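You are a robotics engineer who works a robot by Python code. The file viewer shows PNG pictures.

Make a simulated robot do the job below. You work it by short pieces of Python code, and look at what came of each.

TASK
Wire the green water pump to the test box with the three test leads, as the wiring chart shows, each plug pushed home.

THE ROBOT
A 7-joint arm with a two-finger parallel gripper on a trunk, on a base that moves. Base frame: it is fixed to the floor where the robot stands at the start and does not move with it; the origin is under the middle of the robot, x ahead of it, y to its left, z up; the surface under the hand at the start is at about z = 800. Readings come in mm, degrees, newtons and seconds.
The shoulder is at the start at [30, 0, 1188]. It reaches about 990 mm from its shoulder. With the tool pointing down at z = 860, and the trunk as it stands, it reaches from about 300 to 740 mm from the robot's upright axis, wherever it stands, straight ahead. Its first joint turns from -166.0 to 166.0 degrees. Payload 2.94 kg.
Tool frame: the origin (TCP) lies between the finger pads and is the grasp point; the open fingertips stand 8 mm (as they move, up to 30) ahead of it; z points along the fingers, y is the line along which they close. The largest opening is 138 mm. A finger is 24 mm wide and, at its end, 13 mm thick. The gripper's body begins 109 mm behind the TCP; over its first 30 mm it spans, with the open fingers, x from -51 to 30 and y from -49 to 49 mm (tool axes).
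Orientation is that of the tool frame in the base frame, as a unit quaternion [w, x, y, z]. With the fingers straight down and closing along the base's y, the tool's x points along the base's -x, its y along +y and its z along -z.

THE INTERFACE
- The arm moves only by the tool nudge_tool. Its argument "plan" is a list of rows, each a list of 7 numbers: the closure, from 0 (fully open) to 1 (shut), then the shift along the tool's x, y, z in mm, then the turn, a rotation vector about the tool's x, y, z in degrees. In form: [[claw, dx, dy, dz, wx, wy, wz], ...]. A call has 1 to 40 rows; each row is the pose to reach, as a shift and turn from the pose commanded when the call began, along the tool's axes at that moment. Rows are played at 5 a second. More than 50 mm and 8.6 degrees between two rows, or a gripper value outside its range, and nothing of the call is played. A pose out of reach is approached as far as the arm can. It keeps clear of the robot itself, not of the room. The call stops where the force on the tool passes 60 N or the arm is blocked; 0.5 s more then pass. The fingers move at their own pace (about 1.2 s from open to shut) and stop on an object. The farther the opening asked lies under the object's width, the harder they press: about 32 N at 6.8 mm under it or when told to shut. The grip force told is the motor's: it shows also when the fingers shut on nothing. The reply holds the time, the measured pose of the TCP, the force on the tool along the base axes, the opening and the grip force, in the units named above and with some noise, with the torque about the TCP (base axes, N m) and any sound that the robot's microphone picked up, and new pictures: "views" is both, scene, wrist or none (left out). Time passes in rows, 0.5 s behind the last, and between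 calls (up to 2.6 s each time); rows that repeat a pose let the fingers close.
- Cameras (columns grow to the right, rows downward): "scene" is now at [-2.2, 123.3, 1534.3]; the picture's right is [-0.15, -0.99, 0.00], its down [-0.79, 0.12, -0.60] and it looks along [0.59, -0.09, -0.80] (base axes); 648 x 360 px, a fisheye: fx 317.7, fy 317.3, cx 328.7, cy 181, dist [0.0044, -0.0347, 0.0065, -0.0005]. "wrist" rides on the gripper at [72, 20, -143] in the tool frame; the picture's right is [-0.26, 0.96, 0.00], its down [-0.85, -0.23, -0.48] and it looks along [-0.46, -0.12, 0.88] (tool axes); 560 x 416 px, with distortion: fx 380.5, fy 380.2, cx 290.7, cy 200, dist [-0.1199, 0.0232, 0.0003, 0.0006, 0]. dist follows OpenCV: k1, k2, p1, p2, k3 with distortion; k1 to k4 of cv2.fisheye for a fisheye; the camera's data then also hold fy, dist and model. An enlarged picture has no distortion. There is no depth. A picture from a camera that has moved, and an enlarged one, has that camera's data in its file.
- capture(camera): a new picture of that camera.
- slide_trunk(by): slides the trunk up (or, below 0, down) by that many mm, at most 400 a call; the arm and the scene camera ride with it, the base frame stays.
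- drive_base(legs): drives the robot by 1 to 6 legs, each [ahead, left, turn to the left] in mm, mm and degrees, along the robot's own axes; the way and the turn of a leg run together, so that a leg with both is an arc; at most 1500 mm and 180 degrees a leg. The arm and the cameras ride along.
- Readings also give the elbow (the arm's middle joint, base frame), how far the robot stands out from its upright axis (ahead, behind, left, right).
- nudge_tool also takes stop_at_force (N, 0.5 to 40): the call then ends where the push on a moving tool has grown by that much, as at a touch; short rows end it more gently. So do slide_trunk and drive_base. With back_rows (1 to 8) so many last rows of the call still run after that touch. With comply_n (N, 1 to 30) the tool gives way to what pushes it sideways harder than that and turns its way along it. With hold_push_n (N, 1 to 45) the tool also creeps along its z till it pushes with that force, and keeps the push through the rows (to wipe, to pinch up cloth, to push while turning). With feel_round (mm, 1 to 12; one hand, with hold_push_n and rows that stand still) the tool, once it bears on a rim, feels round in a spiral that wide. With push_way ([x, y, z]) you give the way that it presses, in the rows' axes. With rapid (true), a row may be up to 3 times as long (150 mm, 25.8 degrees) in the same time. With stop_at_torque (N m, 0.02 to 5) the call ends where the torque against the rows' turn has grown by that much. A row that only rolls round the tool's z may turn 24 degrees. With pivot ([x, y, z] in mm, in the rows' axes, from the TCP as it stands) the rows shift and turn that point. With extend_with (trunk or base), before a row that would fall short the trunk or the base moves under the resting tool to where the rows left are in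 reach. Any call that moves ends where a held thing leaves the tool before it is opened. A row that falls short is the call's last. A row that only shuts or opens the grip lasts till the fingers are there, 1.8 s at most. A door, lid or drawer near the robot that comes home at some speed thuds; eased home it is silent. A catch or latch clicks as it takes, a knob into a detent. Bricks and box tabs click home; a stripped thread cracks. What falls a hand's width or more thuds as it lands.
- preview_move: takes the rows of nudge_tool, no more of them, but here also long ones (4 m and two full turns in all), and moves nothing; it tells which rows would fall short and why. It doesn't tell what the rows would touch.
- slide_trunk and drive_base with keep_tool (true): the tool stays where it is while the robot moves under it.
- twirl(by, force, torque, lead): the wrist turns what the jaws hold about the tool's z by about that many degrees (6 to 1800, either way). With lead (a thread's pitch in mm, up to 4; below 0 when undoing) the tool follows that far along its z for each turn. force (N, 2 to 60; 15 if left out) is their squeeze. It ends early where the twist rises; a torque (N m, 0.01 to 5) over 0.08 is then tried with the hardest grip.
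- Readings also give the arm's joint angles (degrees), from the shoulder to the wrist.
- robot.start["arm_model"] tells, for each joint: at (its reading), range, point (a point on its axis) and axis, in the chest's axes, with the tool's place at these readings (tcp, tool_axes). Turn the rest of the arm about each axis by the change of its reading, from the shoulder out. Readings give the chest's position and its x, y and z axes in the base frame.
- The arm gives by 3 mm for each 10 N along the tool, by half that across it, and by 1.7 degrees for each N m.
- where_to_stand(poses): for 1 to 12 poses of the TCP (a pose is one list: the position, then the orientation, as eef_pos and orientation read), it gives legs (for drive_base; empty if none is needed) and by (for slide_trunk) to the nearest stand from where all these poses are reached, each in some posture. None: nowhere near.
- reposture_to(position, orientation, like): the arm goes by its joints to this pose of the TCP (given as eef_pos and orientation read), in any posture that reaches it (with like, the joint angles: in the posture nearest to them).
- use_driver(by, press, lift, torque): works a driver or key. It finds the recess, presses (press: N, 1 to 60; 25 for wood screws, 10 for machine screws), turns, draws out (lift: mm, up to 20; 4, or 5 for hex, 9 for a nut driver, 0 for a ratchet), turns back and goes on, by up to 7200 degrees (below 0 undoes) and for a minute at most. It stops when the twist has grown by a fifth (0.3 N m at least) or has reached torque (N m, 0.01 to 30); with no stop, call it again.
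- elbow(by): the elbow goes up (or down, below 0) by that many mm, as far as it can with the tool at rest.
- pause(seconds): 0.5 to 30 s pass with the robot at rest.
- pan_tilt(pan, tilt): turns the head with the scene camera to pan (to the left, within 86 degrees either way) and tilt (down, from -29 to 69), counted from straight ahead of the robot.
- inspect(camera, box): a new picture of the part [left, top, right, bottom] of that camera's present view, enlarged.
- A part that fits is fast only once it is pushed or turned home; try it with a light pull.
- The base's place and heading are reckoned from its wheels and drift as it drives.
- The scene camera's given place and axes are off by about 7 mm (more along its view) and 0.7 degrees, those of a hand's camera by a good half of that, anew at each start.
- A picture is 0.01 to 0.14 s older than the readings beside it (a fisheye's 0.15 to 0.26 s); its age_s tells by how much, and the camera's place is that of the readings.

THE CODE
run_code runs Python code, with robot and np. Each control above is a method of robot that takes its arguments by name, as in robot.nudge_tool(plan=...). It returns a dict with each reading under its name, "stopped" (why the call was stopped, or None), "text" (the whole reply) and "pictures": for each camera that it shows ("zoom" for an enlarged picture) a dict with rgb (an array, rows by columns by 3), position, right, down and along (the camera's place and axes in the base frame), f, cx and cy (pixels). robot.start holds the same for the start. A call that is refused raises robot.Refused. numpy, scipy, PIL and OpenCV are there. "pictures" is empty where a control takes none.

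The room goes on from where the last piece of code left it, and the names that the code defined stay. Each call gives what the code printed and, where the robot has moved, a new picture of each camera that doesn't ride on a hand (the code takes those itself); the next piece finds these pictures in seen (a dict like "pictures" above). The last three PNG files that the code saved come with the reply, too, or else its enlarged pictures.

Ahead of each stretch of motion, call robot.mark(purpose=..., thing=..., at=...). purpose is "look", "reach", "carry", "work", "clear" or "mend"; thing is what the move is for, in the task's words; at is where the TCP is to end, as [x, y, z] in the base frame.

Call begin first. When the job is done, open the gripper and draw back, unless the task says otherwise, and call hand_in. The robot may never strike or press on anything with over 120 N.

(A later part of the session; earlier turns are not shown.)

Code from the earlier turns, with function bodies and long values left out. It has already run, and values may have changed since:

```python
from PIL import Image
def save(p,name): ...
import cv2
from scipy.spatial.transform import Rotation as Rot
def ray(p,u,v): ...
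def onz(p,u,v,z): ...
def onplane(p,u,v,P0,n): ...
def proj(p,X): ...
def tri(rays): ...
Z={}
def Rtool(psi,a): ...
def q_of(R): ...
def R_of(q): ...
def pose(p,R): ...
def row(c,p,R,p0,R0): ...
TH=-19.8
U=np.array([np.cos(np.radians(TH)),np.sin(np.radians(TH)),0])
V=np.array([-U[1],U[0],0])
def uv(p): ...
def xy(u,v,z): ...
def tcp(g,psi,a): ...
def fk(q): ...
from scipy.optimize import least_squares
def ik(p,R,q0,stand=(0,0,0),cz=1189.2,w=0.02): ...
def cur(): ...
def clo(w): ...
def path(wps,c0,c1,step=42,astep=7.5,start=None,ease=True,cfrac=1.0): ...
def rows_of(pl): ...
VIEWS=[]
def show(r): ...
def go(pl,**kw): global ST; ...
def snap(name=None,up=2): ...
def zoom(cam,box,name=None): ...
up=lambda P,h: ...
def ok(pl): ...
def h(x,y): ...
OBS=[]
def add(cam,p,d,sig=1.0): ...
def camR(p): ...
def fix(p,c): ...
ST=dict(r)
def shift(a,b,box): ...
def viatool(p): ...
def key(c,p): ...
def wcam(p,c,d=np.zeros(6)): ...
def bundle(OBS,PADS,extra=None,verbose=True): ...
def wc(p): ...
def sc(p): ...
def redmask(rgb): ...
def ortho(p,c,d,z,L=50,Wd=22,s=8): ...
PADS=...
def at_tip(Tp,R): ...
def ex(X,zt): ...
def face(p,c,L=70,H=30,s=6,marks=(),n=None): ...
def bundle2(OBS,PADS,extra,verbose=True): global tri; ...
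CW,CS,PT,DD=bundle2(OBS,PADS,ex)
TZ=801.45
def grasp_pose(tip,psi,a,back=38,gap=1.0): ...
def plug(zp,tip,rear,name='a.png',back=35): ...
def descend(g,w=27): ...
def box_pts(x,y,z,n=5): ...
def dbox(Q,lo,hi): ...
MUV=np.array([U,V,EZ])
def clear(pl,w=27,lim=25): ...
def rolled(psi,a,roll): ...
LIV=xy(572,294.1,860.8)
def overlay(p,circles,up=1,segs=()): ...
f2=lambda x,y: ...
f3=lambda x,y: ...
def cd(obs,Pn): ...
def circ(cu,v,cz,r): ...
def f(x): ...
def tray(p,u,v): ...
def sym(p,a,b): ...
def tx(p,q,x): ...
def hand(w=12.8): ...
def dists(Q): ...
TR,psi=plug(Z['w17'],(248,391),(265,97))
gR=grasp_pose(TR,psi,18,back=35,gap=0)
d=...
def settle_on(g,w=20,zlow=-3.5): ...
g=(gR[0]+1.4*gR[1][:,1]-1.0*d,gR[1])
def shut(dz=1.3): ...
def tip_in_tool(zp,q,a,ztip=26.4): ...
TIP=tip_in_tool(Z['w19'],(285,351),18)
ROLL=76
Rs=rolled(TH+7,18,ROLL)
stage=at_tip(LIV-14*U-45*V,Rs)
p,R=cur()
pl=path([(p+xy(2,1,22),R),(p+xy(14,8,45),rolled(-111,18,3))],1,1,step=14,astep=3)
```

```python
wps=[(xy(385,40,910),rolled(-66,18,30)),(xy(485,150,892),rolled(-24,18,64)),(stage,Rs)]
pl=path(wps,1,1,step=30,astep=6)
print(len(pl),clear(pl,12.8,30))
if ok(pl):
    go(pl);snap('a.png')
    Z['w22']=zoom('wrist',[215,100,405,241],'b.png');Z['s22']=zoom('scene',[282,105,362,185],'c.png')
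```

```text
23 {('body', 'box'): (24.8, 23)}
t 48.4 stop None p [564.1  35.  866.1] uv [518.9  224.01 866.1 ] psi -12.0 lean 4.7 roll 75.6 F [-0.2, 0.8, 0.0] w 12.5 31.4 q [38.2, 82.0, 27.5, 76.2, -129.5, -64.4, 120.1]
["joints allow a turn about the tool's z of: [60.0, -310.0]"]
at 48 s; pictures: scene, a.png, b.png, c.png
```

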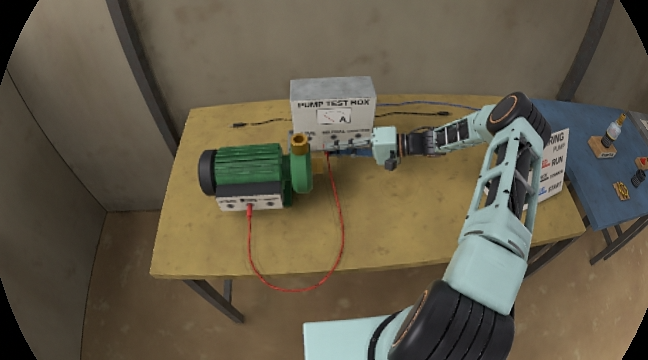

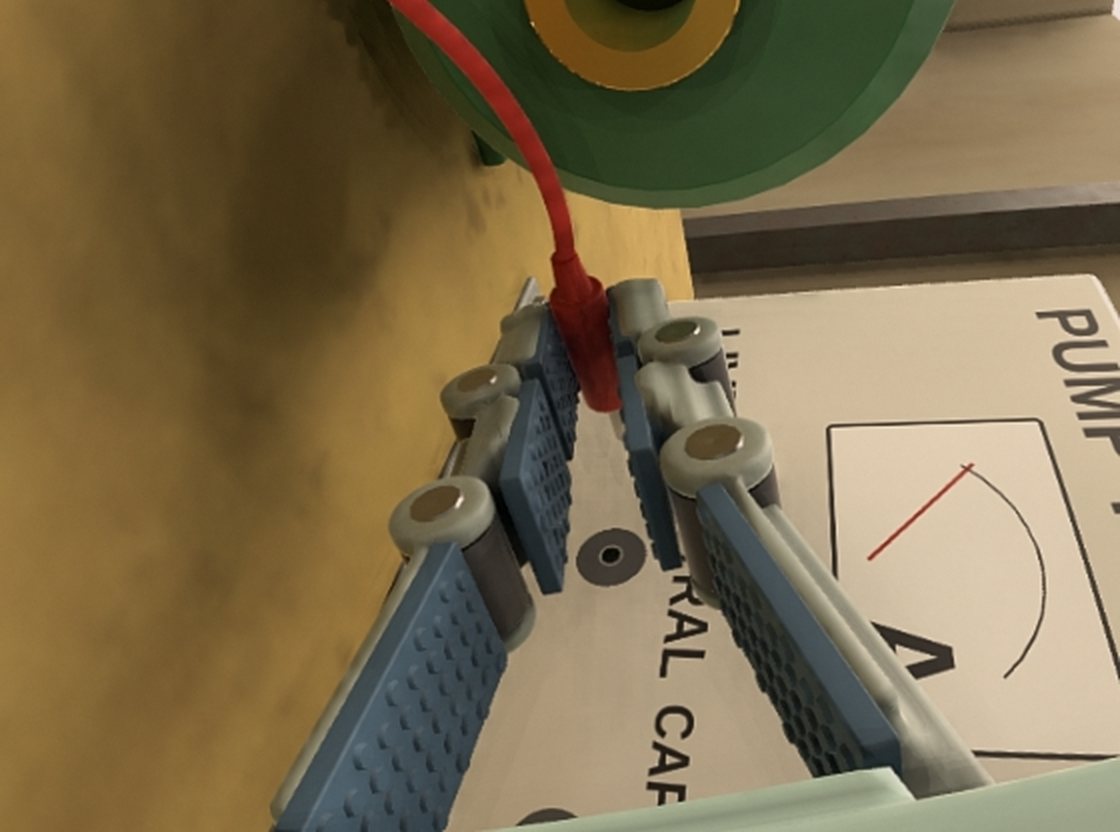

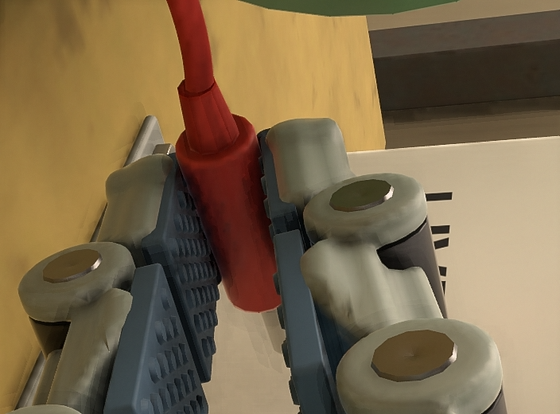

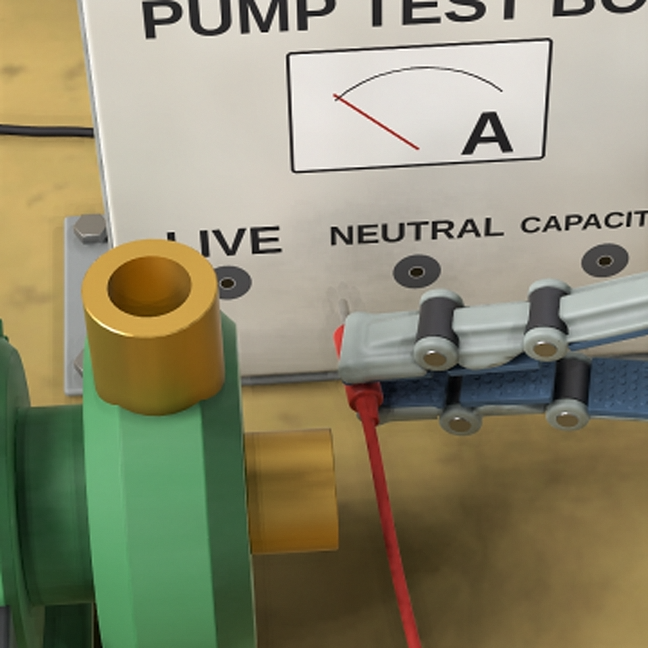

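```python
print(uv(ST['elbow']))
Z['w22a']=zoom('wrist',[250,130,560,360],'a.png');Z['w22b']=zoom('wrist',[190,0,490,222],'b.png');Z['s22b']=zoom('scene',[296,118,356,178],'c.png')
```

```text
[ 247.18  -58.95 1204.4 ]
at 48 s; pictures: a.png, b.png, c.png
```

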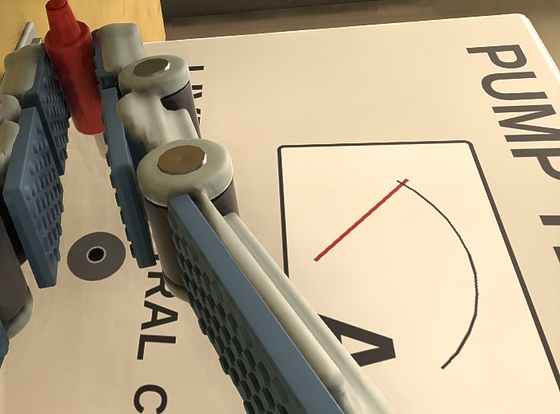

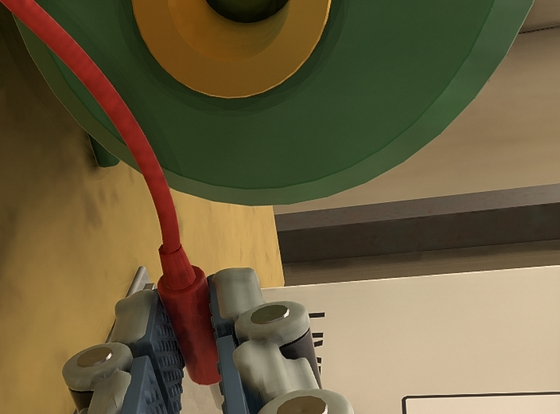

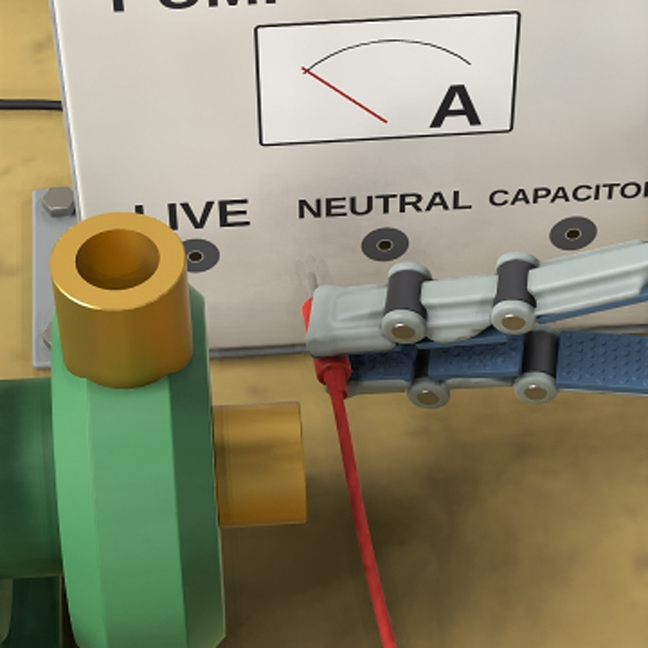

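```python
add('w',Z['w22a'],dict(NEU=(95.5,254.5),mBL=(280,146),mTL=(469,142),nB=(316,260),nT=(408,180),aR=(442,368),topFL=(523,14)),1.2)
add('s',Z['s22b'],dict(LIV=(196,256),NEU=(385,245),CAP=(572,234),mBL=(261,145),mTL=(256,27),nB=(387,122),nT=(302,68),aR=(471,64)),1.5)
add('w',VIEWS[2],dict(nB=h(853,528),nT=h(914,553),aR=h(819,559),mTL=h(947,572)),0.8)
add('s',Z['box2'],dict(topFL=(65,243),LIV=(177,470)),3)
ex1=ex
def ex(X,zt):
    r=ex1(X,zt)
    r+=[(X[n]-X['NEU'])@U/.4 for n in('mBL','mTL','nB','nT','aR','topFL','topFR','CAP')]+list((X['NEU']-(X['LIV']+X['CAP'])/2)/.2)+[(X['topFL'][2]-X['topFR'][2])/.7]
    return r
CW,CS,PT,DD=bundle2(OBS,PADS,ex)
def fit_pose(wobs,sobs=(),stool=(),sp=1.2,sr=.25):
    p_=wobs[0][0]
    def f(x):
        r=[(proj(wcam(zp,CW,x[:6]),X)-q)/s for zp,X,q,s in wobs];t=wcam(p_,CW,x[:6])
        r+=[(proj(fix(zp,CS+x[6:]),X)-q)/s for zp,X,q,s in sobs]
        r+=[(proj(fix(zp,CS+x[6:]),t['tp']+t['tR']@X)-q)/s for zp,X,q,s in stool]
        return np.r_[np.ravel(r),x[:3]/sp,x[3:6]/sr,x[6:9]/2,x[9:]/.12]
    s=least_squares(f,np.zeros(12));n=2*(len(wobs)+len(sobs)+len(stool));print('fit',s.x[:6],'res',np.round(s.fun[:n],1))
    return s.x[:6]
H1,H2=np.array([13.46,19.45,-9.59]),np.array([12.98,20.7,-48.34]);MY=np.array([1,-1,1])
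wo=[(o[1],PT[o[2]],o[3],o[4]) for o in OBS if o[1] is Z['w22a']];so=[(o[1],PT[o[2]],o[3],o[4]) for o in OBS if o[1] is Z['s22b']]
st=[(Z['s22b'],X,q,2) for X,q in((H1,(403,327)),(H2,(513,322)),(H1*MY,(427,397)),(H2*MY,(536,393)),(TIP,(310,274)))]
for dd in (fit_pose(wo),fit_pose(wo,so,st)):
    c=wcam(Z['w22b'],CW,dd);print('tip',uv(c['tp']+c['tR']@TIP),'LIV',uv(PT['LIV']))
    for nm,vv,qs in(('band',303.3,((60,105),(175,190),(262,206),(360,186),(450,128),(530,15))),('face',290.5,((150,155),(250,189),(350,167),(430,112),(495,10))),('inlet',261,((133,10),(165,72),(225,97),(295,72),(329,10)))):
        Q=np.array([uv(onplane(c,*q,vv*V,V)) for q in qs])[:,[0,2]]
        s=least_squares(lambda x:np.hypot(Q[:,0]-x[0],Q[:,1]-x[1])-x[2],[450,880,60]);print(nm,s.x,'rear',s.x[0]+s.x[2])
```

```text
w [-0.86 -1.77  2.3   0.25 -0.26 -0.28] [0.54 0.48 1.04 0.16 0.14 0.1 ]
s [-6.29  2.11  9.62  0.6  -0.4  -0.23] [3.17 3.34 1.79 0.23 0.22 0.13]
hw [11.93  0.54] [27.8, 36.3, 44.9, 93.3, 138] [28.03 27.92 27.9  22.96  7.3 ] [1.23 1.25 1.3  1.21 1.02]
CAP [572.31 150.2  859.59] [1.   0.91 0.73]
COM [353.4  398.85 861.18] [1.09 0.52 1.36]
LIV [572.19 294.19 859.51] [1.08 0.79 0.8 ]
NEU [572.25 222.21 859.55] [0.95 0.75 0.68]
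RUN [353.13 450.59 861.17] [1.11 0.45 1.36]
STA [352.88 502.25 861.18] [1.2  0.5  1.35]
aR [572.27 192.63 947.06] [0.99 0.78 0.72]
blkL [711.01 567.5  807.48] [3.21 1.38 1.49]
blueR [ 752.38 -549.86  807.47] [2.99 3.82 1.5 ]
boltB [658.68  94.31 807.27] [5.98 1.64 6.79]
boltF [581.34  94.54 811.36] [2.95 1.38 3.68]
chA [ 424.59 -204.48  804.05] [1.99 3.1  5.63]
chB [ 278.91 -240.67  807.32] [1.57 2.73 5.17]
mBL [572.15 267.79 914.61] [1.05 0.77 0.68]
mTL [572.15 267.46 969.3 ] [1.   0.76 0.73]
nB [572.18 222.1  922.21] [1.03 0.76 0.67]
nT [572.22 252.16 950.02] [1.01 0.76 0.7 ]
redL [270.7 722.4 807.4] [0.67 0.89 1.46]
redR [271.07 -67.44 807.4 ] [1.23 1.1  1.46]
tBR [ 841.33 -573.2   801.04] [3.57 4.59 1.99]
tFL [190.5  738.25 801.02] [0.77 0.98 1.33]
teBL [352.87 531.53 838.53] [1.22 0.55 1.43]
teBR [353.24 369.55 838.66] [1.02 0.54 1.42]
teTL [352.93 531.08 900.72] [1.29 0.56 1.19]
teTR [353.19 369.47 900.7 ] [1.02 0.53 1.24]
topBR [ 668.49  109.5  1004.37] [3.18 1.25 2.29]
topFL [ 572.41  335.15 1002.29] [1.11 1.03 0.87]
topFR [ 572.37  109.67 1002.96] [1.02 0.95 0.97]
rms 0.4818880988268961 [('w', 44.9, [-1.9, 0.7])]
fit [-0.01 -0.1   0.08 -0.03  0.04 -0.11] res [ 0.3  0.2 -0.1  0.2 -0.3  0.1 -0.1  0.1 -0.2 -0.4  0.1  0.1  0.4 -0.2]
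fit [-0.23 -0.28  0.2   0.01  0.21 -0.04] res [ 0.4  0.2 -0.1  0.4 -0.3  0.1 -0.1 -0.1 -0.2 -0.4 -0.1 -0.4  0.4 -0.
 -0.1  0.1 -0.   0.1  0.6  0.2 -0.1 -0.2  0.5 -0.3 -0.  -0.   0.1 -0.6
  0.   0.3  0.2  2.4 -1.5 -0.6  0.3  0.1 -2.  -0.7  1.9 -0.7]
tip [558.91 250.39 860.91] LIV [572.19 294.19 859.51]
band [448.89 881.51  71.22] rear 520.1128989996936
face [450.75 883.5   56.88] rear 507.63634021950674
inlet [449.75 881.43  20.96] rear 470.70166816129245
tip [558.69 250.25 860.94] LIV [572.19 294.19 859.51]
band [448.53 881.67  71.39] rear 519.9197952708231
face [450.47 883.67  57.02] rear 507.4879678484958
inlet [449.6  881.59  21.02] rear 470.6142933558786
at 48 s; pictures: none, as the robot has not moved
```

```python
def dists(Q):
    o=dict(box=dbox(Q,(572.2,109,800),(669,336,1004)),term=dbox(Q,(353,369,838),(410,532,901)))
    o['outlet']=np.hypot(np.maximum(np.hypot(Q[:,0]-450,Q[:,1]-316)-21,0),np.maximum(Q[:,2]-984,0))
    rr=np.hypot(Q[:,0]-449.6,Q[:,2]-881.5);av=np.abs(Q[:,1]-316)
    o['volute']=np.maximum(np.maximum(rr-71.3,av-25.5),(rr+av-84)/np.sqrt(2))
    o['inlet']=np.hypot(np.maximum(rr-21,0),np.maximum(np.maximum(261-Q[:,1],Q[:,1]-300),0))
    o['motor']=np.hypot(np.maximum(rr-68,0),np.maximum(np.maximum(345-Q[:,1],Q[:,1]-590),0))
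    o['wall']=895-Q[:,0];o['chart']=dbox(Q,(130,-560,800),(500,-195,1010));o['table']=Q[:,2]-TZ
    return o
LIV=PT['LIV'].copy()
def mouth(dep,yaw):
    Rr=rolled(TH+yaw,18,ROLL);ax=Rtool(TH+yaw,90)[:,2];return at_tip(LIV+dep*ax,Rr),Rr
for dep,yaw in((-3,7),(-2,7),(-2,8),(0,6.5),(2,5),(4,3.3),(6,1.7),(8,0),(19,0)):
    p_,Rr=mouth(dep,yaw);ax=Rtool(TH+yaw,90)[:,2];Tp=p_+Rr@TIP
    print(dep,yaw,dists(np.array([Tp-63*ax,Tp-53*ax,Tp-75*ax])@MUV.T)['volute']-[3,6.5,2],{k:v[0] for k,v in clear([(1,p_,Rr)],w=12.8,lim=24).items()})
zz=zoom('scene',[310,130,340,160]);g_=zz['rgb'].astype(float);g_=np.clip((g_-110)*2.6,0,255).astype(np.uint8)
dd=fit_pose(wo,so);t=wcam(Z['w22a'],CW,dd);cs=sc(Z['s22b']);cz_=fix(zz,CS+DD[key('s',Z['s22b'])])
for X in (TIP,H1,H2,H1*MY): q=proj(cz_,t['tp']+t['tR']@X);cv2.circle(g_,tuple(int(round(a)) for a in q),4,(0,255,0),1)
for X in (PT['LIV'],PT['NEU']): q=proj(cz_,X);cv2.circle(g_,tuple(int(round(a)) for a in q),4,(0,255,0),1)
Image.fromarray(g_).save('a.png');print(zz['f'])
```

```text
-3 7 [1.97 4.22 3.82] {('body', 'box'): 12.5, ('finger', 'volute'): 3.0}
-2 7 [2.54 4.8  3.7 ] {('body', 'box'): 11.5, ('finger', 'volute'): 3.6}
-2 8 [3.43 5.56 5.03] {('body', 'box'): 8.9, ('wrist', 'box'): 23.8, ('finger', 'box'): 23.9, ('finger', 'volute'): 4.1}
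0 6.5 [3.26 5.61 2.8 ] {('body', 'box'): 10.9, ('finger', 'box'): 22.1, ('finger', 'volute'): 4.7}
2 5 [3.19 5.76 0.67] {('body', 'box'): 12.9, ('finger', 'box'): 20.3, ('finger', 'volute'): 6.9}
4 3.3 [ 3.07  5.89 -1.6 ] {('body', 'box'): 15.3, ('finger', 'box'): 18.4, ('finger', 'volute'): 8.1}
6 1.7 [ 3.16  6.2  -3.54] {('body', 'box'): 17.5, ('finger', 'box'): 16.6, ('finger', 'volute'): 10.1}
8 0 [ 3.29  6.55 -3.7 ] {('body', 'box'): 20.0, ('finger', 'box'): 14.7, ('finger', 'volute'): 11.6}
19 0 [10.74 14.07  3.62] {('body', 'box'): 9.0, ('finger', 'box'): 3.7, ('finger', 'volute'): 21.5}
fit [-0.01 -0.1   0.08 -0.03  0.04 -0.11] res [ 0.3  0.2 -0.1  0.2 -0.3  0.1 -0.1  0.1 -0.2 -0.4  0.1  0.1  0.4 -0.2
 -0.1  0.  -0.2  0.1  0.3  0.2 -0.2 -0.2  0.4 -0.2 -0.2  0.1  0.  -0.5
 -0.1  0.4]
2417.3
at 48 s; pictures: a.png
```

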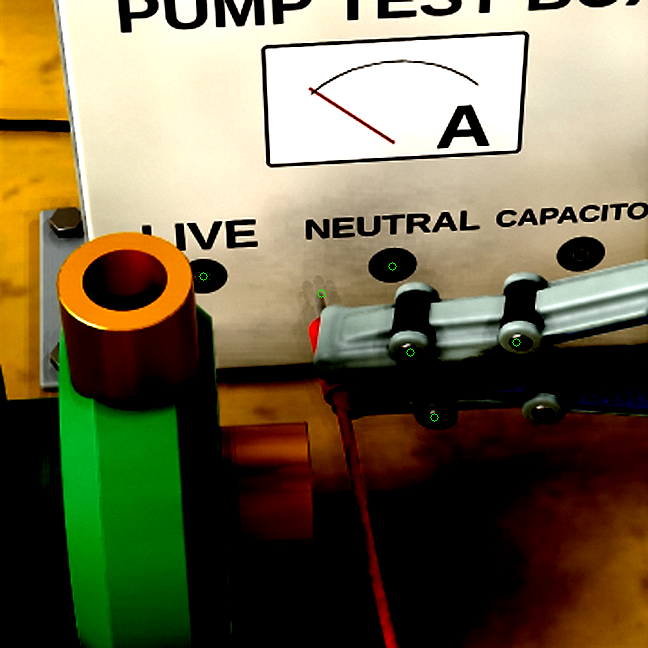

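```python
def setpose(t):
    ST['eef_pos']=list(t['tp']);ST['orientation']=q_of(t['tR'])
setpose(t)
m=mouth(-3,7)
robot.mark(purpose='carry',thing='red test lead, plug to test box socket LIVE',at=[float(v) for v in m[0]])
pl=path([(m[0]-16*V-1*U,m[1]),m],1,1,step=5);print(len(pl),clear(pl,12.8,15))
if ok(pl):
    go(pl,stop_at_force=4);snap('a.png')
    Z['w23a']=zoom('wrist',[250,130,560,360]);Z['w23']=zoom('wrist',[240,90,400,260],'b.png');Z['s23']=zoom('scene',[286,118,346,178],'c.png')
```

```text
11 {('body', 'box'): (12.5, 10), ('finger', 'volute'): (3.0, 11)}
t 50.8 stop None p [588.   68.9 865.5] uv [529.9 264.  865.5] psi -12.2 lean 4.3 roll 76.3 F [-0.2, -2.2, -1.1] w 12.5 32.3 q [34.9, 83.8, 29.5, 75.0, -128.6, -61.6, 120.9]
["joints allow a turn about the tool's z of: [60.0, -310.0]"]
at 51 s; pictures: scene, a.png, b.png, c.png
```

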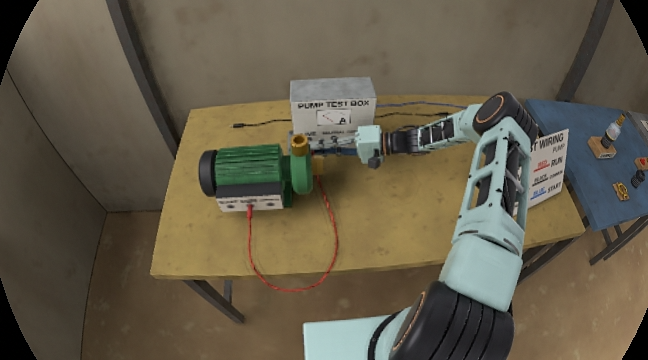

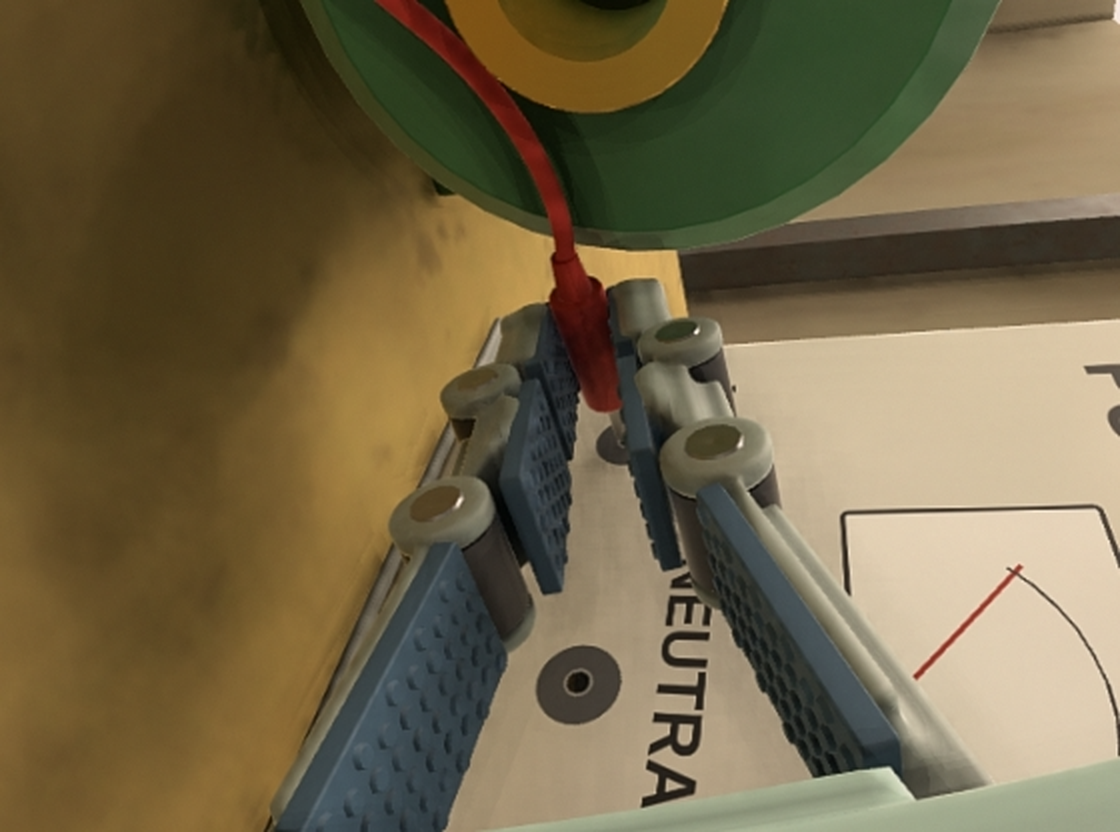

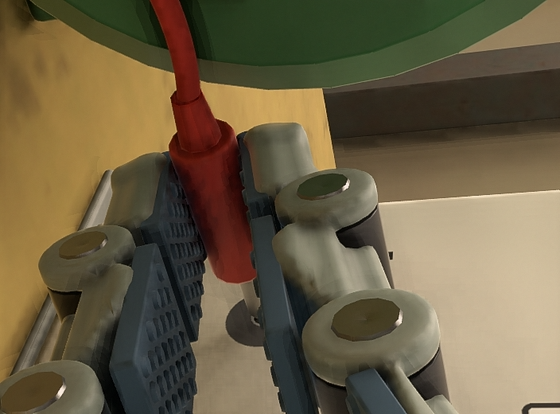

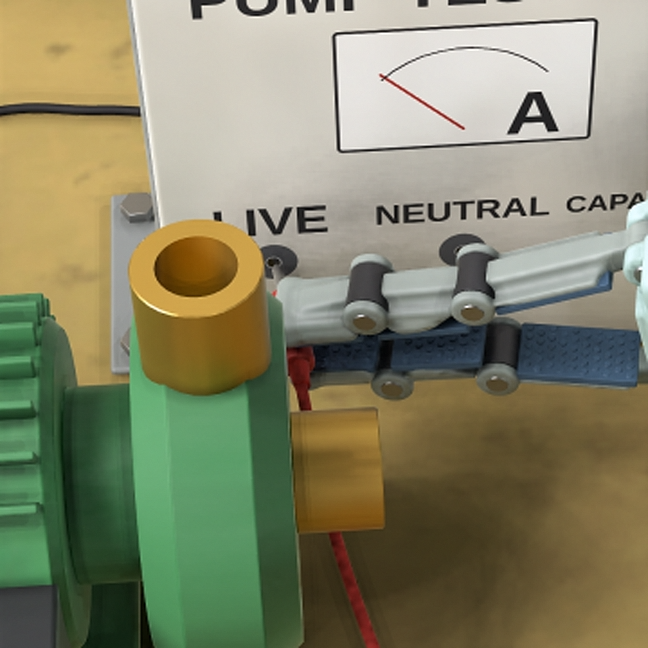

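```python
save(Z['w23a'],'a.png')
z1=zoom('wrist',[275,185,345,255]);Image.fromarray(cv2.resize(z1['rgb'][100:320,170:390],None,fx=3,fy=3,interpolation=cv2.INTER_CUBIC)).save('b.png')
z2=zoom('scene',[298,130,328,160]);Image.fromarray(cv2.resize(z2['rgb'][240:460,230:450],None,fx=3,fy=3,interpolation=cv2.INTER_CUBIC)).save('c.png')
print(z1['f'],z2['f'])
```

```text
2236.4 2417.3
at 51 s; pictures: a.png, b.png, c.png
```

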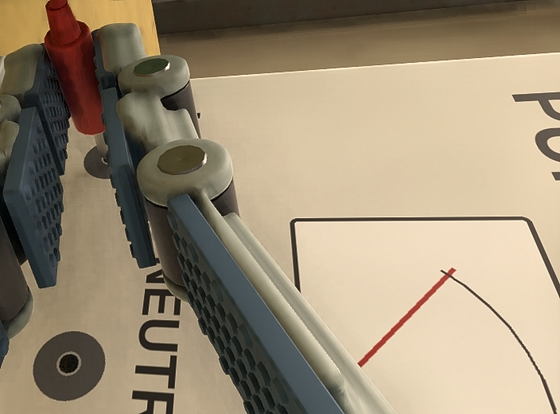

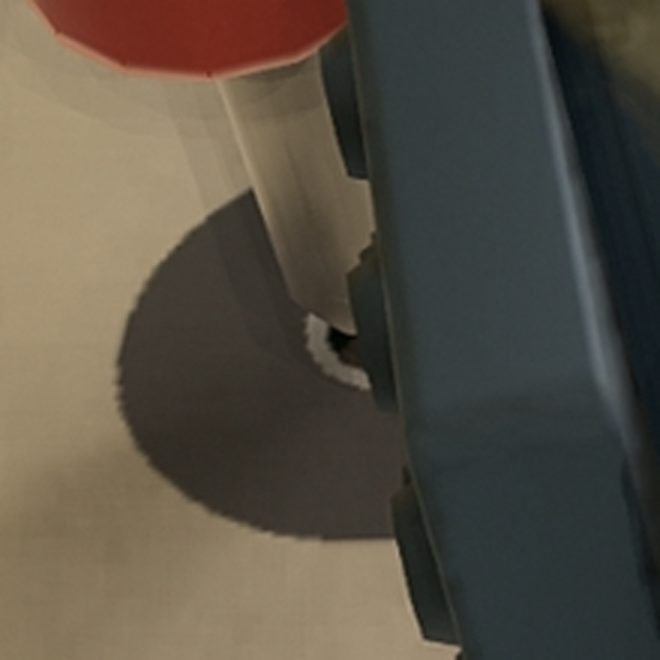

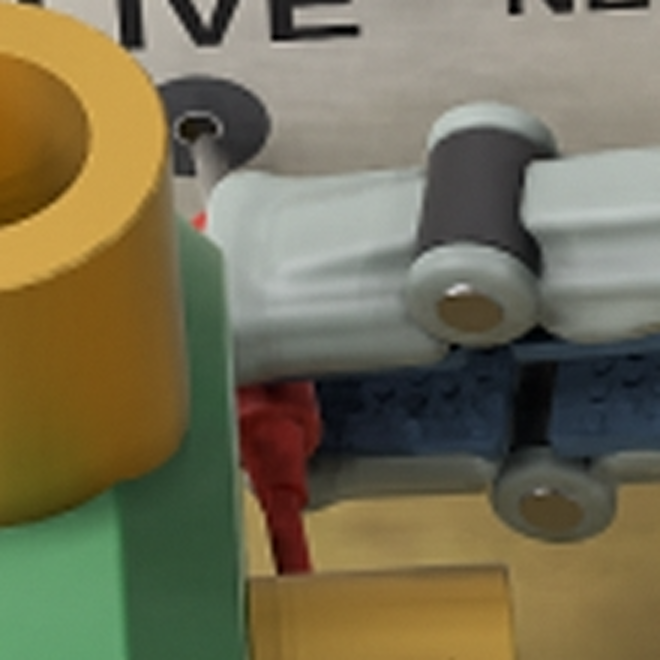

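```python
wo=[(Z['w23a'],PT[k],q,1.2) for k,q in dict(NEU=(68.5,363.5),mBL=(293,220),mTL=(527,218),nT=(455,269)).items()]
dd=fit_pose(wo);t=wcam(Z['w23a'],CW,dd);Tn=t['tp']+t['tR']@TIP;print(uv(Tn),uv(LIV),'cmd',uv(m[0]+m[1]@TIP))
```

```text
fit [-0.1   0.66 -0.96 -0.02  0.03  0.06] res [-0.   0.1  0.  -0.5  0.1  0.6 -0.3 -0.3]
[569.23 291.57 859.26] [572.19 294.19 859.51] cmd [569.21 293.82 859.51]
at 51 s; pictures: none, as the robot has not moved
```

```python
TIP=TIP+t['tR'].T@xy(1.3,1.9,0);print(TIP)
ST['eef_pos']=list(m[0]);ST['orientation']=q_of(m[1])
sched=[(0,7,2.2),(1.5,6.5,1.8),(3,5.5,1.2),(4.5,4.3,.6),(6,3,.2),(7.5,1.8,0),(9,.8,0),(11,0,0),(13,0,0)]
pl=[(1,mouth(a,b)[0]+e*V,mouth(a,b)[1]) for a,b,e in sched]
robot.mark(purpose='work',thing='red plug into test box socket LIVE',at=[float(v) for v in mouth(19,0)[0]])
r=go(pl,stop_at_force=7);print(np.array(r['wrist_force'])@MUV.T)
Z['w24']=zoom('wrist',[240,90,400,260],'b.png');Z['s24']=zoom('scene',[286,118,346,178],'c.png')
```

```text
[-34.73   0.41  36.51]
t 52.5 stop stopped in row 6: the force on the tool changed by as much as was asked; the commanded pose now lies on the row's line, as far along as the tool got p [590.1  69.4 864.2] uv [531.71 265.19 864.2 ] psi -15.0 lean 4.2 roll 76.0 F [-0.4, -1.3, 1.2] w 12.5 32.0 q [35.5, 83.3, 29.9, 77.1, -126.7, -59.4, 119.4]
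["joints allow a turn about the tool's z of: [60.0, -310.0]", "stopped in row 6: the force on the tool changed by as much as was asked; the commanded pose now lies on the row's line, as far along as the tool got"]
[ 0.06 -1.36  1.2 ]
at 52 s; pictures: scene, b.png, c.png
```

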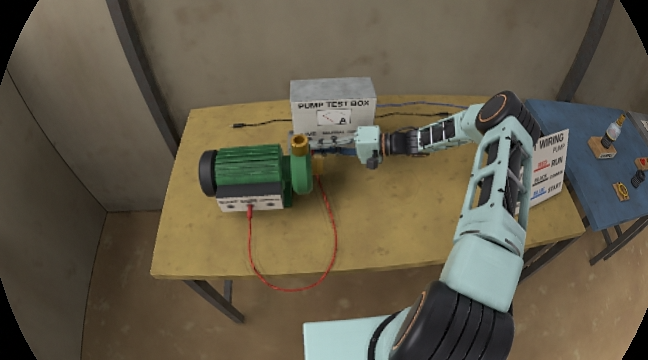

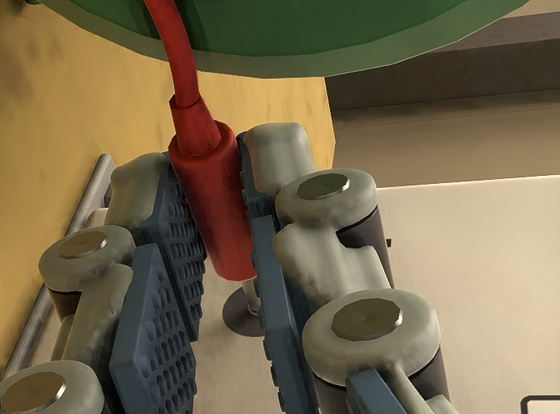

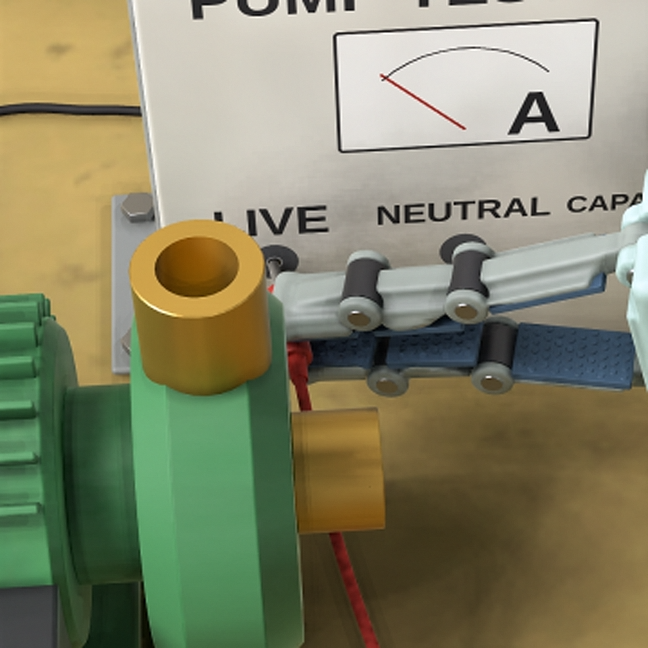

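```python
z1b=zoom('wrist',[275,185,345,255]);z2b=zoom('scene',[298,130,328,160])
cr=lambda z,a,b,c_,d_,k:cv2.resize(z['rgb'][a:b,c_:d_],None,fx=k,fy=k,interpolation=cv2.INTER_CUBIC)
Image.fromarray(np.hstack([cr(z1,60,300,170,350,3),cr(z1b,60,300,170,350,3)])).save('b.png')
Image.fromarray(np.hstack([cr(z2,250,400,265,355,6),cr(z2b,250,400,265,355,6)])).save('c.png')
Z['w24a']=zoom('wrist',[250,130,560,360],'a.png')
print(ST['ft_torque'])
```

```text
[-0.01, -0.02, 0.02]
at 52 s; pictures: b.png, c.png, a.png
```

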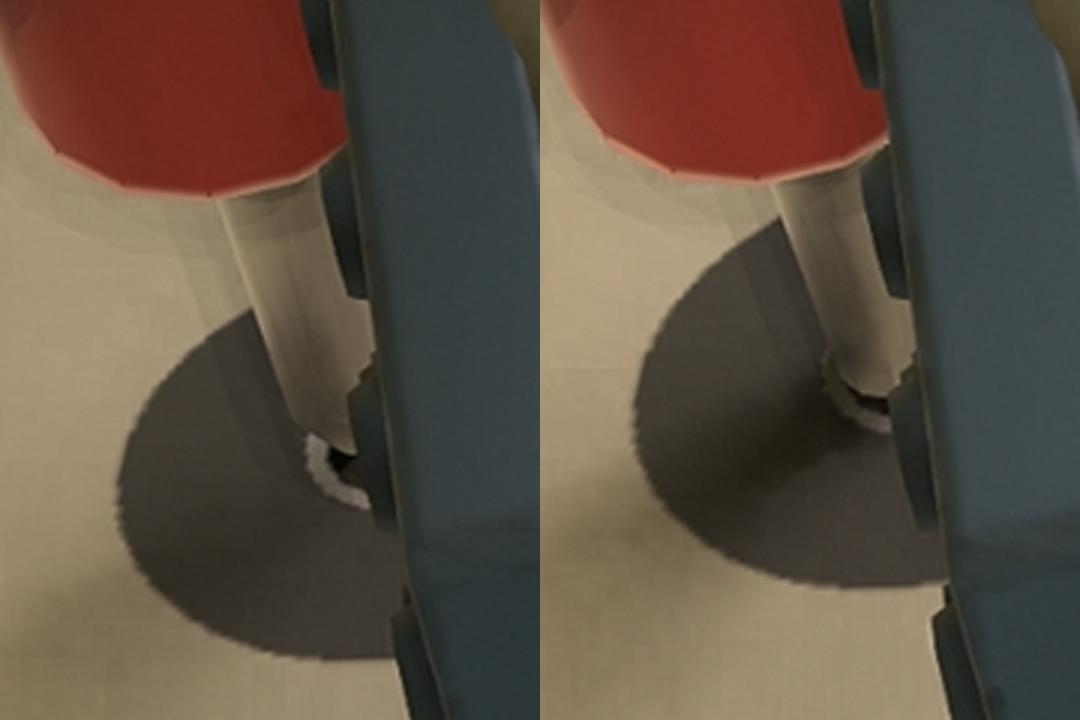

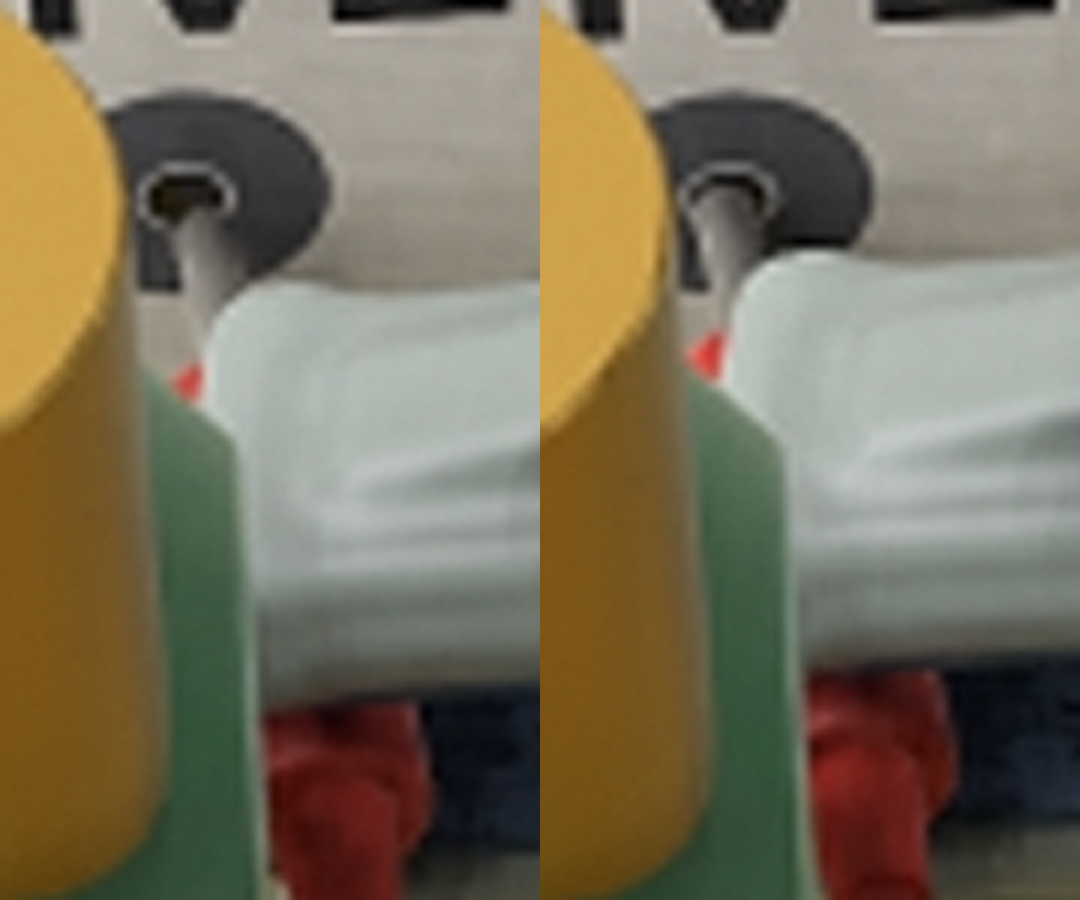

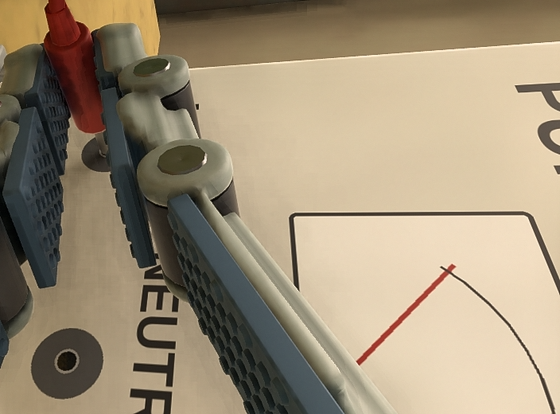

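```python
wo=[(Z['w24a'],PT[k],q,1.2) for k,q in dict(NEU=(66.5,361.5),mBL=(292,215),mTL=(528,214),nT=(454,266)).items()]
dd=fit_pose(wo,sr=.4);t=wcam(Z['w24a'],CW,dd);Tn=t['tp']+t['tR']@TIP;ax=t['tR']@Rtool(0,18).T@[1,0,0]
print(uv(Tn),uv(LIV),'yaw',np.degrees(np.arctan2(ax@V,ax@U)),'pitch',np.degrees(np.arcsin(ax[2])))
def sh(a,b,box,m=8):
    l,t_,r_,b_=box
    f=lambda im:(im[...,0].astype(np.float32)-im[...,1])/(im.sum(-1)+1.).astype(np.float32)
    mm=cv2.matchTemplate(f(b)[t_-m:b_+m,l-m:r_+m],f(a)[t_:b_,l:r_],cv2.TM_CCOEFF_NORMED);_,s,_,(x,y)=cv2.minMaxLoc(mm)
    dx=(mm[y,x+1]-mm[y,x-1])/(2*(2*mm[y,x]-mm[y,x+1]-mm[y,x-1]));dy=(mm[y+1,x]-mm[y-1,x])/(2*(2*mm[y,x]-mm[y+1,x]-mm[y-1,x]))
    return round(x+dx-m,2),round(y+dy-m,2),round(s,2)
a,b=Z['w23']['rgb'],Z['w24']['rgb']
print('rear',sh(a,b,(160,85,240,150)),'front',sh(a,b,(208,260,250,292)),Z['w24']['f']/190)
Image.fromarray(np.hstack([cr(Z['w23'],40,300,140,280,4),cr(Z['w24'],40,300,140,280,4)])).save('b.png')
```

```text
fit [-0.12  0.66  0.62  0.04  0.03 -0.07] res [ 0.1  0.1 -0.  -0.3  0.   0.4  0.  -0.3]
[573.35 293.09 859.36] [572.19 294.19 859.51] yaw 5.250118227084722 pitch -0.04632866062128916
rear (np.float32(-0.91), np.float32(2.84), 0.95) front (np.float32(0.9), np.float32(-2.14), 1.0) 4.785263157894737
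at 52 s; pictures: b.png
```

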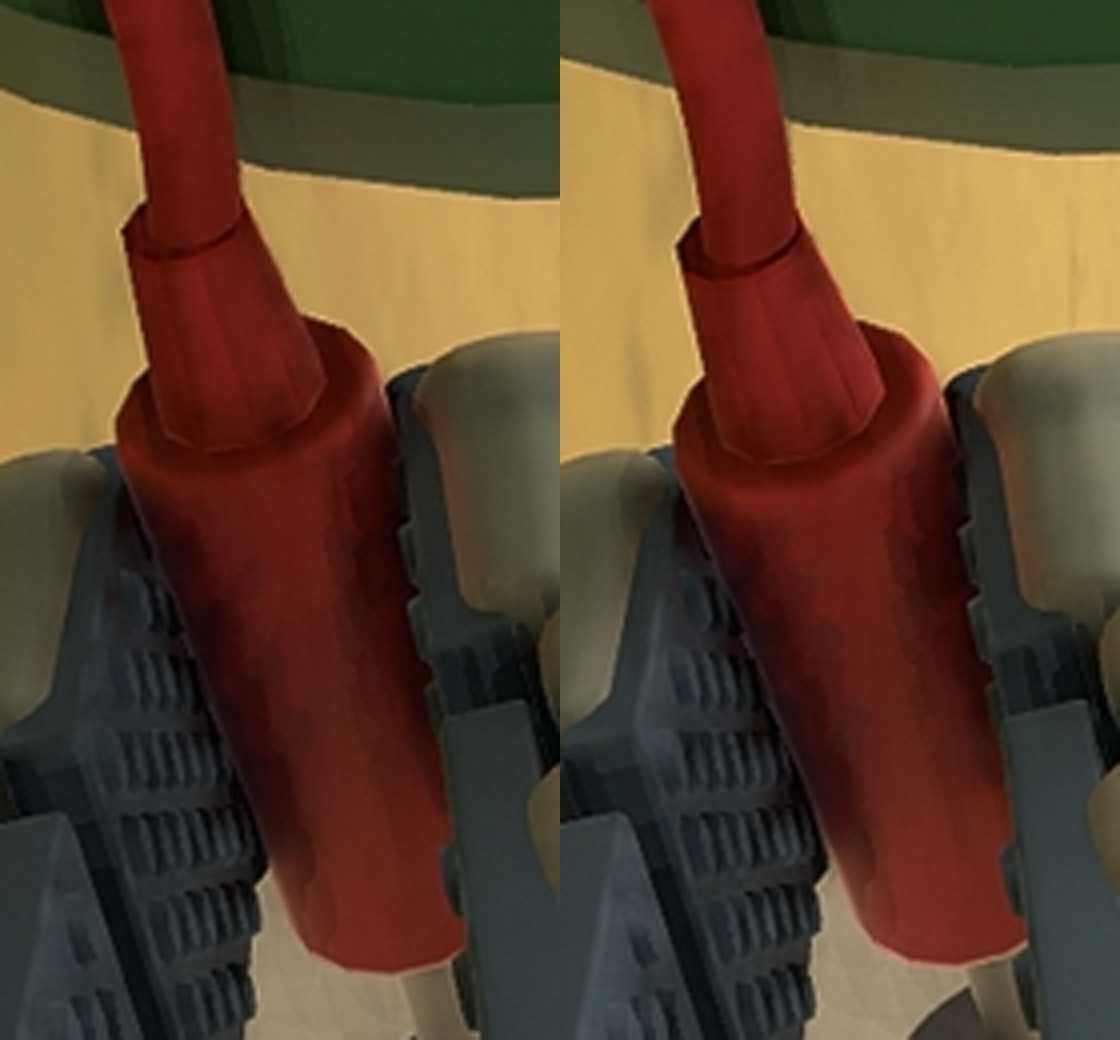

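```python
setpose(t);p,R=cur()
pl=[(1,p+s*U-0.4*V*min(1,s/3)+0.04*s*V,R) for s in np.arange(1.5,10.6,1.5)]
r=go(pl,stop_at_force=8);print(np.array(r['wrist_force'])@MUV.T,r['ft_torque'])
Z['w25']=zoom('wrist',[240,90,400,260],'b.png');Z['s25']=zoom('scene',[286,118,346,178],'c.png');Z['w25a']=zoom('wrist',[250,130,560,360],'a.png')
a,b=Z['w24']['rgb'],Z['w25']['rgb'];print('rear',sh(a,b,(160,85,240,150)),'front',sh(a,b,(208,258,250,290)))
```

```text
t 54.4 stop stopped in row 7: the force on the tool changed by as much as was asked; the commanded pose now lies on the row's line, as far along as the tool got p [595.3  66.8 866.5] uv [537.48 264.5  866.5 ] psi -12.4 lean 4.6 roll 76.2 F [-0.5, 0.3, 1.8] w 12.5 31.9 q [34.8, 83.8, 29.6, 75.3, -126.7, -60.5, 119.9]
["joints allow a turn about the tool's z of: [60.0, -310.0]", "stopped in row 7: the force on the tool changed by as much as was asked; the commanded pose now lies on the row's line, as far along as the tool got"]
[-0.57  0.11  1.8 ] [0.03, -0.14, -0.03]
rear (np.float32(0.02), np.float32(-0.16), 0.99) front (np.float32(-0.32), np.float32(0.13), 0.99)
at 54 s; pictures: scene, b.png, c.png, a.png
```

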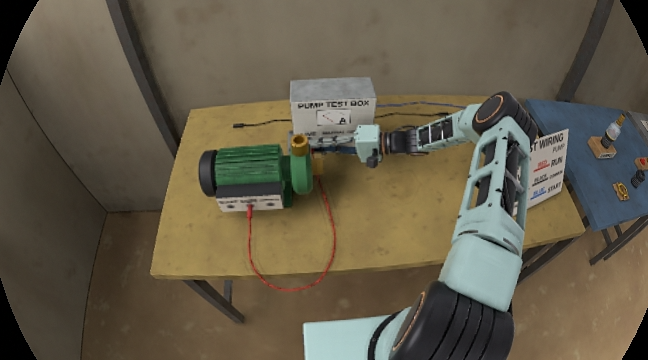

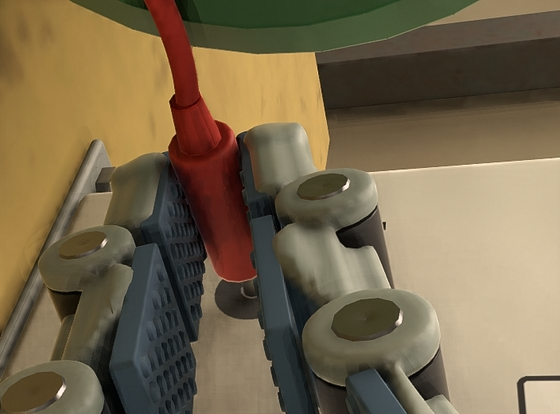

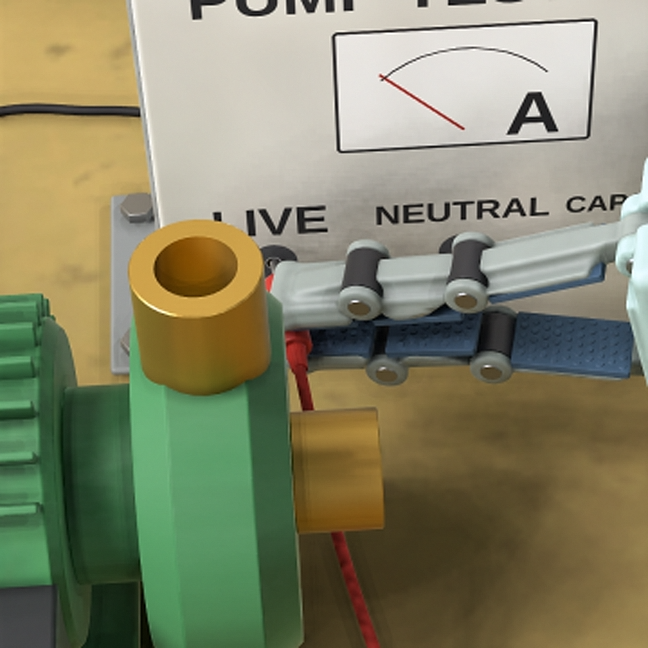

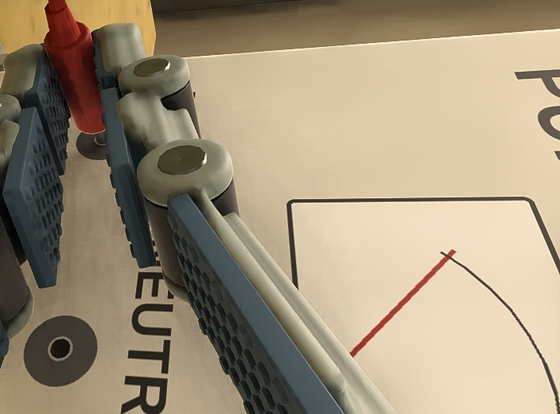

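```python
wo=[(Z['w25a'],PT[k],q,1.2) for k,q in dict(NEU=(60,348.5),mBL=(290,201),mTL=(529,200),nT=(454,251)).items()]
dd=fit_pose(wo,sr=.4);t=wcam(Z['w25a'],CW,dd)
AX=Rtool(0,20.1).T@[1,0,0];TIP2=TIP+1.35*np.array([np.sin(np.radians(18)),0,np.cos(np.radians(18))])
Tn=t['tp']+t['tR']@TIP2;ax=t['tR']@AX;yaw0=np.degrees(np.arctan2(ax@V,ax@U))
print(uv(Tn),uv(LIV),'yaw',yaw0,'pitch',np.degrees(np.arcsin(ax[2])))
dep0=(Tn-LIV)@U;M0=Tn-ax*dep0;print('mouth crossing',uv(M0),dep0)
setpose(t);p,R=cur()
def swing(ddep,yaw):
    Q=Rot.from_euler('z',yaw-yaw0,degrees=True).as_matrix()
    return M0+Q@(p-M0+ddep*ax)+0.3*V*(1-yaw/yaw0),Q@R
pl=[(1,*swing(a,b)) for a,b in((1,yaw0-.5),(2,yaw0-1.5),(3,yaw0-3),(4,yaw0-4.5),(5,yaw0-6),(6,0),(7,0))]
print(clear(pl+[(1,*swing(19-dep0,0))],12.8,15))
r=go(pl,stop_at_force=10);print(np.array(r['wrist_force'])@MUV.T,r['ft_torque'])
Z['w26']=zoom('wrist',[240,90,400,260],'b.png');Z['s26']=zoom('scene',[286,118,346,178],'c.png');Z['w26a']=zoom('wrist',[250,130,560,360],'a.png')
a,b=Z['w24']['rgb'],Z['w26']['rgb'];print('rear',sh(a,b,(160,85,240,150)),'front',sh(a,b,(208,258,250,290)))
```

```text
fit [-0.44  0.87 -1.46  0.12  0.03 -0.02] res [-0.1 -0.  -0.3 -0.  -0.1 -0.1  0.2  0. ]
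[578.53 294.04 859.69] [572.19 294.19 859.51] yaw 7.5933945170023245 pitch -0.08159010052908638
mouth crossing [572.25 293.2  859.7 ] 6.336030754330189
{('body', 'box'): (8.5, 1), ('finger', 'volute'): (10.9, 1), ('finger', 'box'): (5.2, 8)}
t 56.1 stop None p [597.7  71.3 864.2] uv [538.21 269.55 864.2 ] psi -20.0 lean 4.6 roll 76.1 F [-5.7, -1.2, 3.1] w 12.5 32.1 q [38.2, 82.7, 32.4, 83.5, -120.1, -52.1, 113.2]
["joints allow a turn about the tool's z of: [60.0, -310.0]"]
[-4.96 -3.06  3.1 ] [0.02, -0.14, 0.24]
rear (np.float32(-0.12), np.float32(1.97), 0.94) front (np.float32(-0.18), np.float32(-1.73), 0.98)
at 56 s; pictures: scene, b.png, c.png, a.png
```

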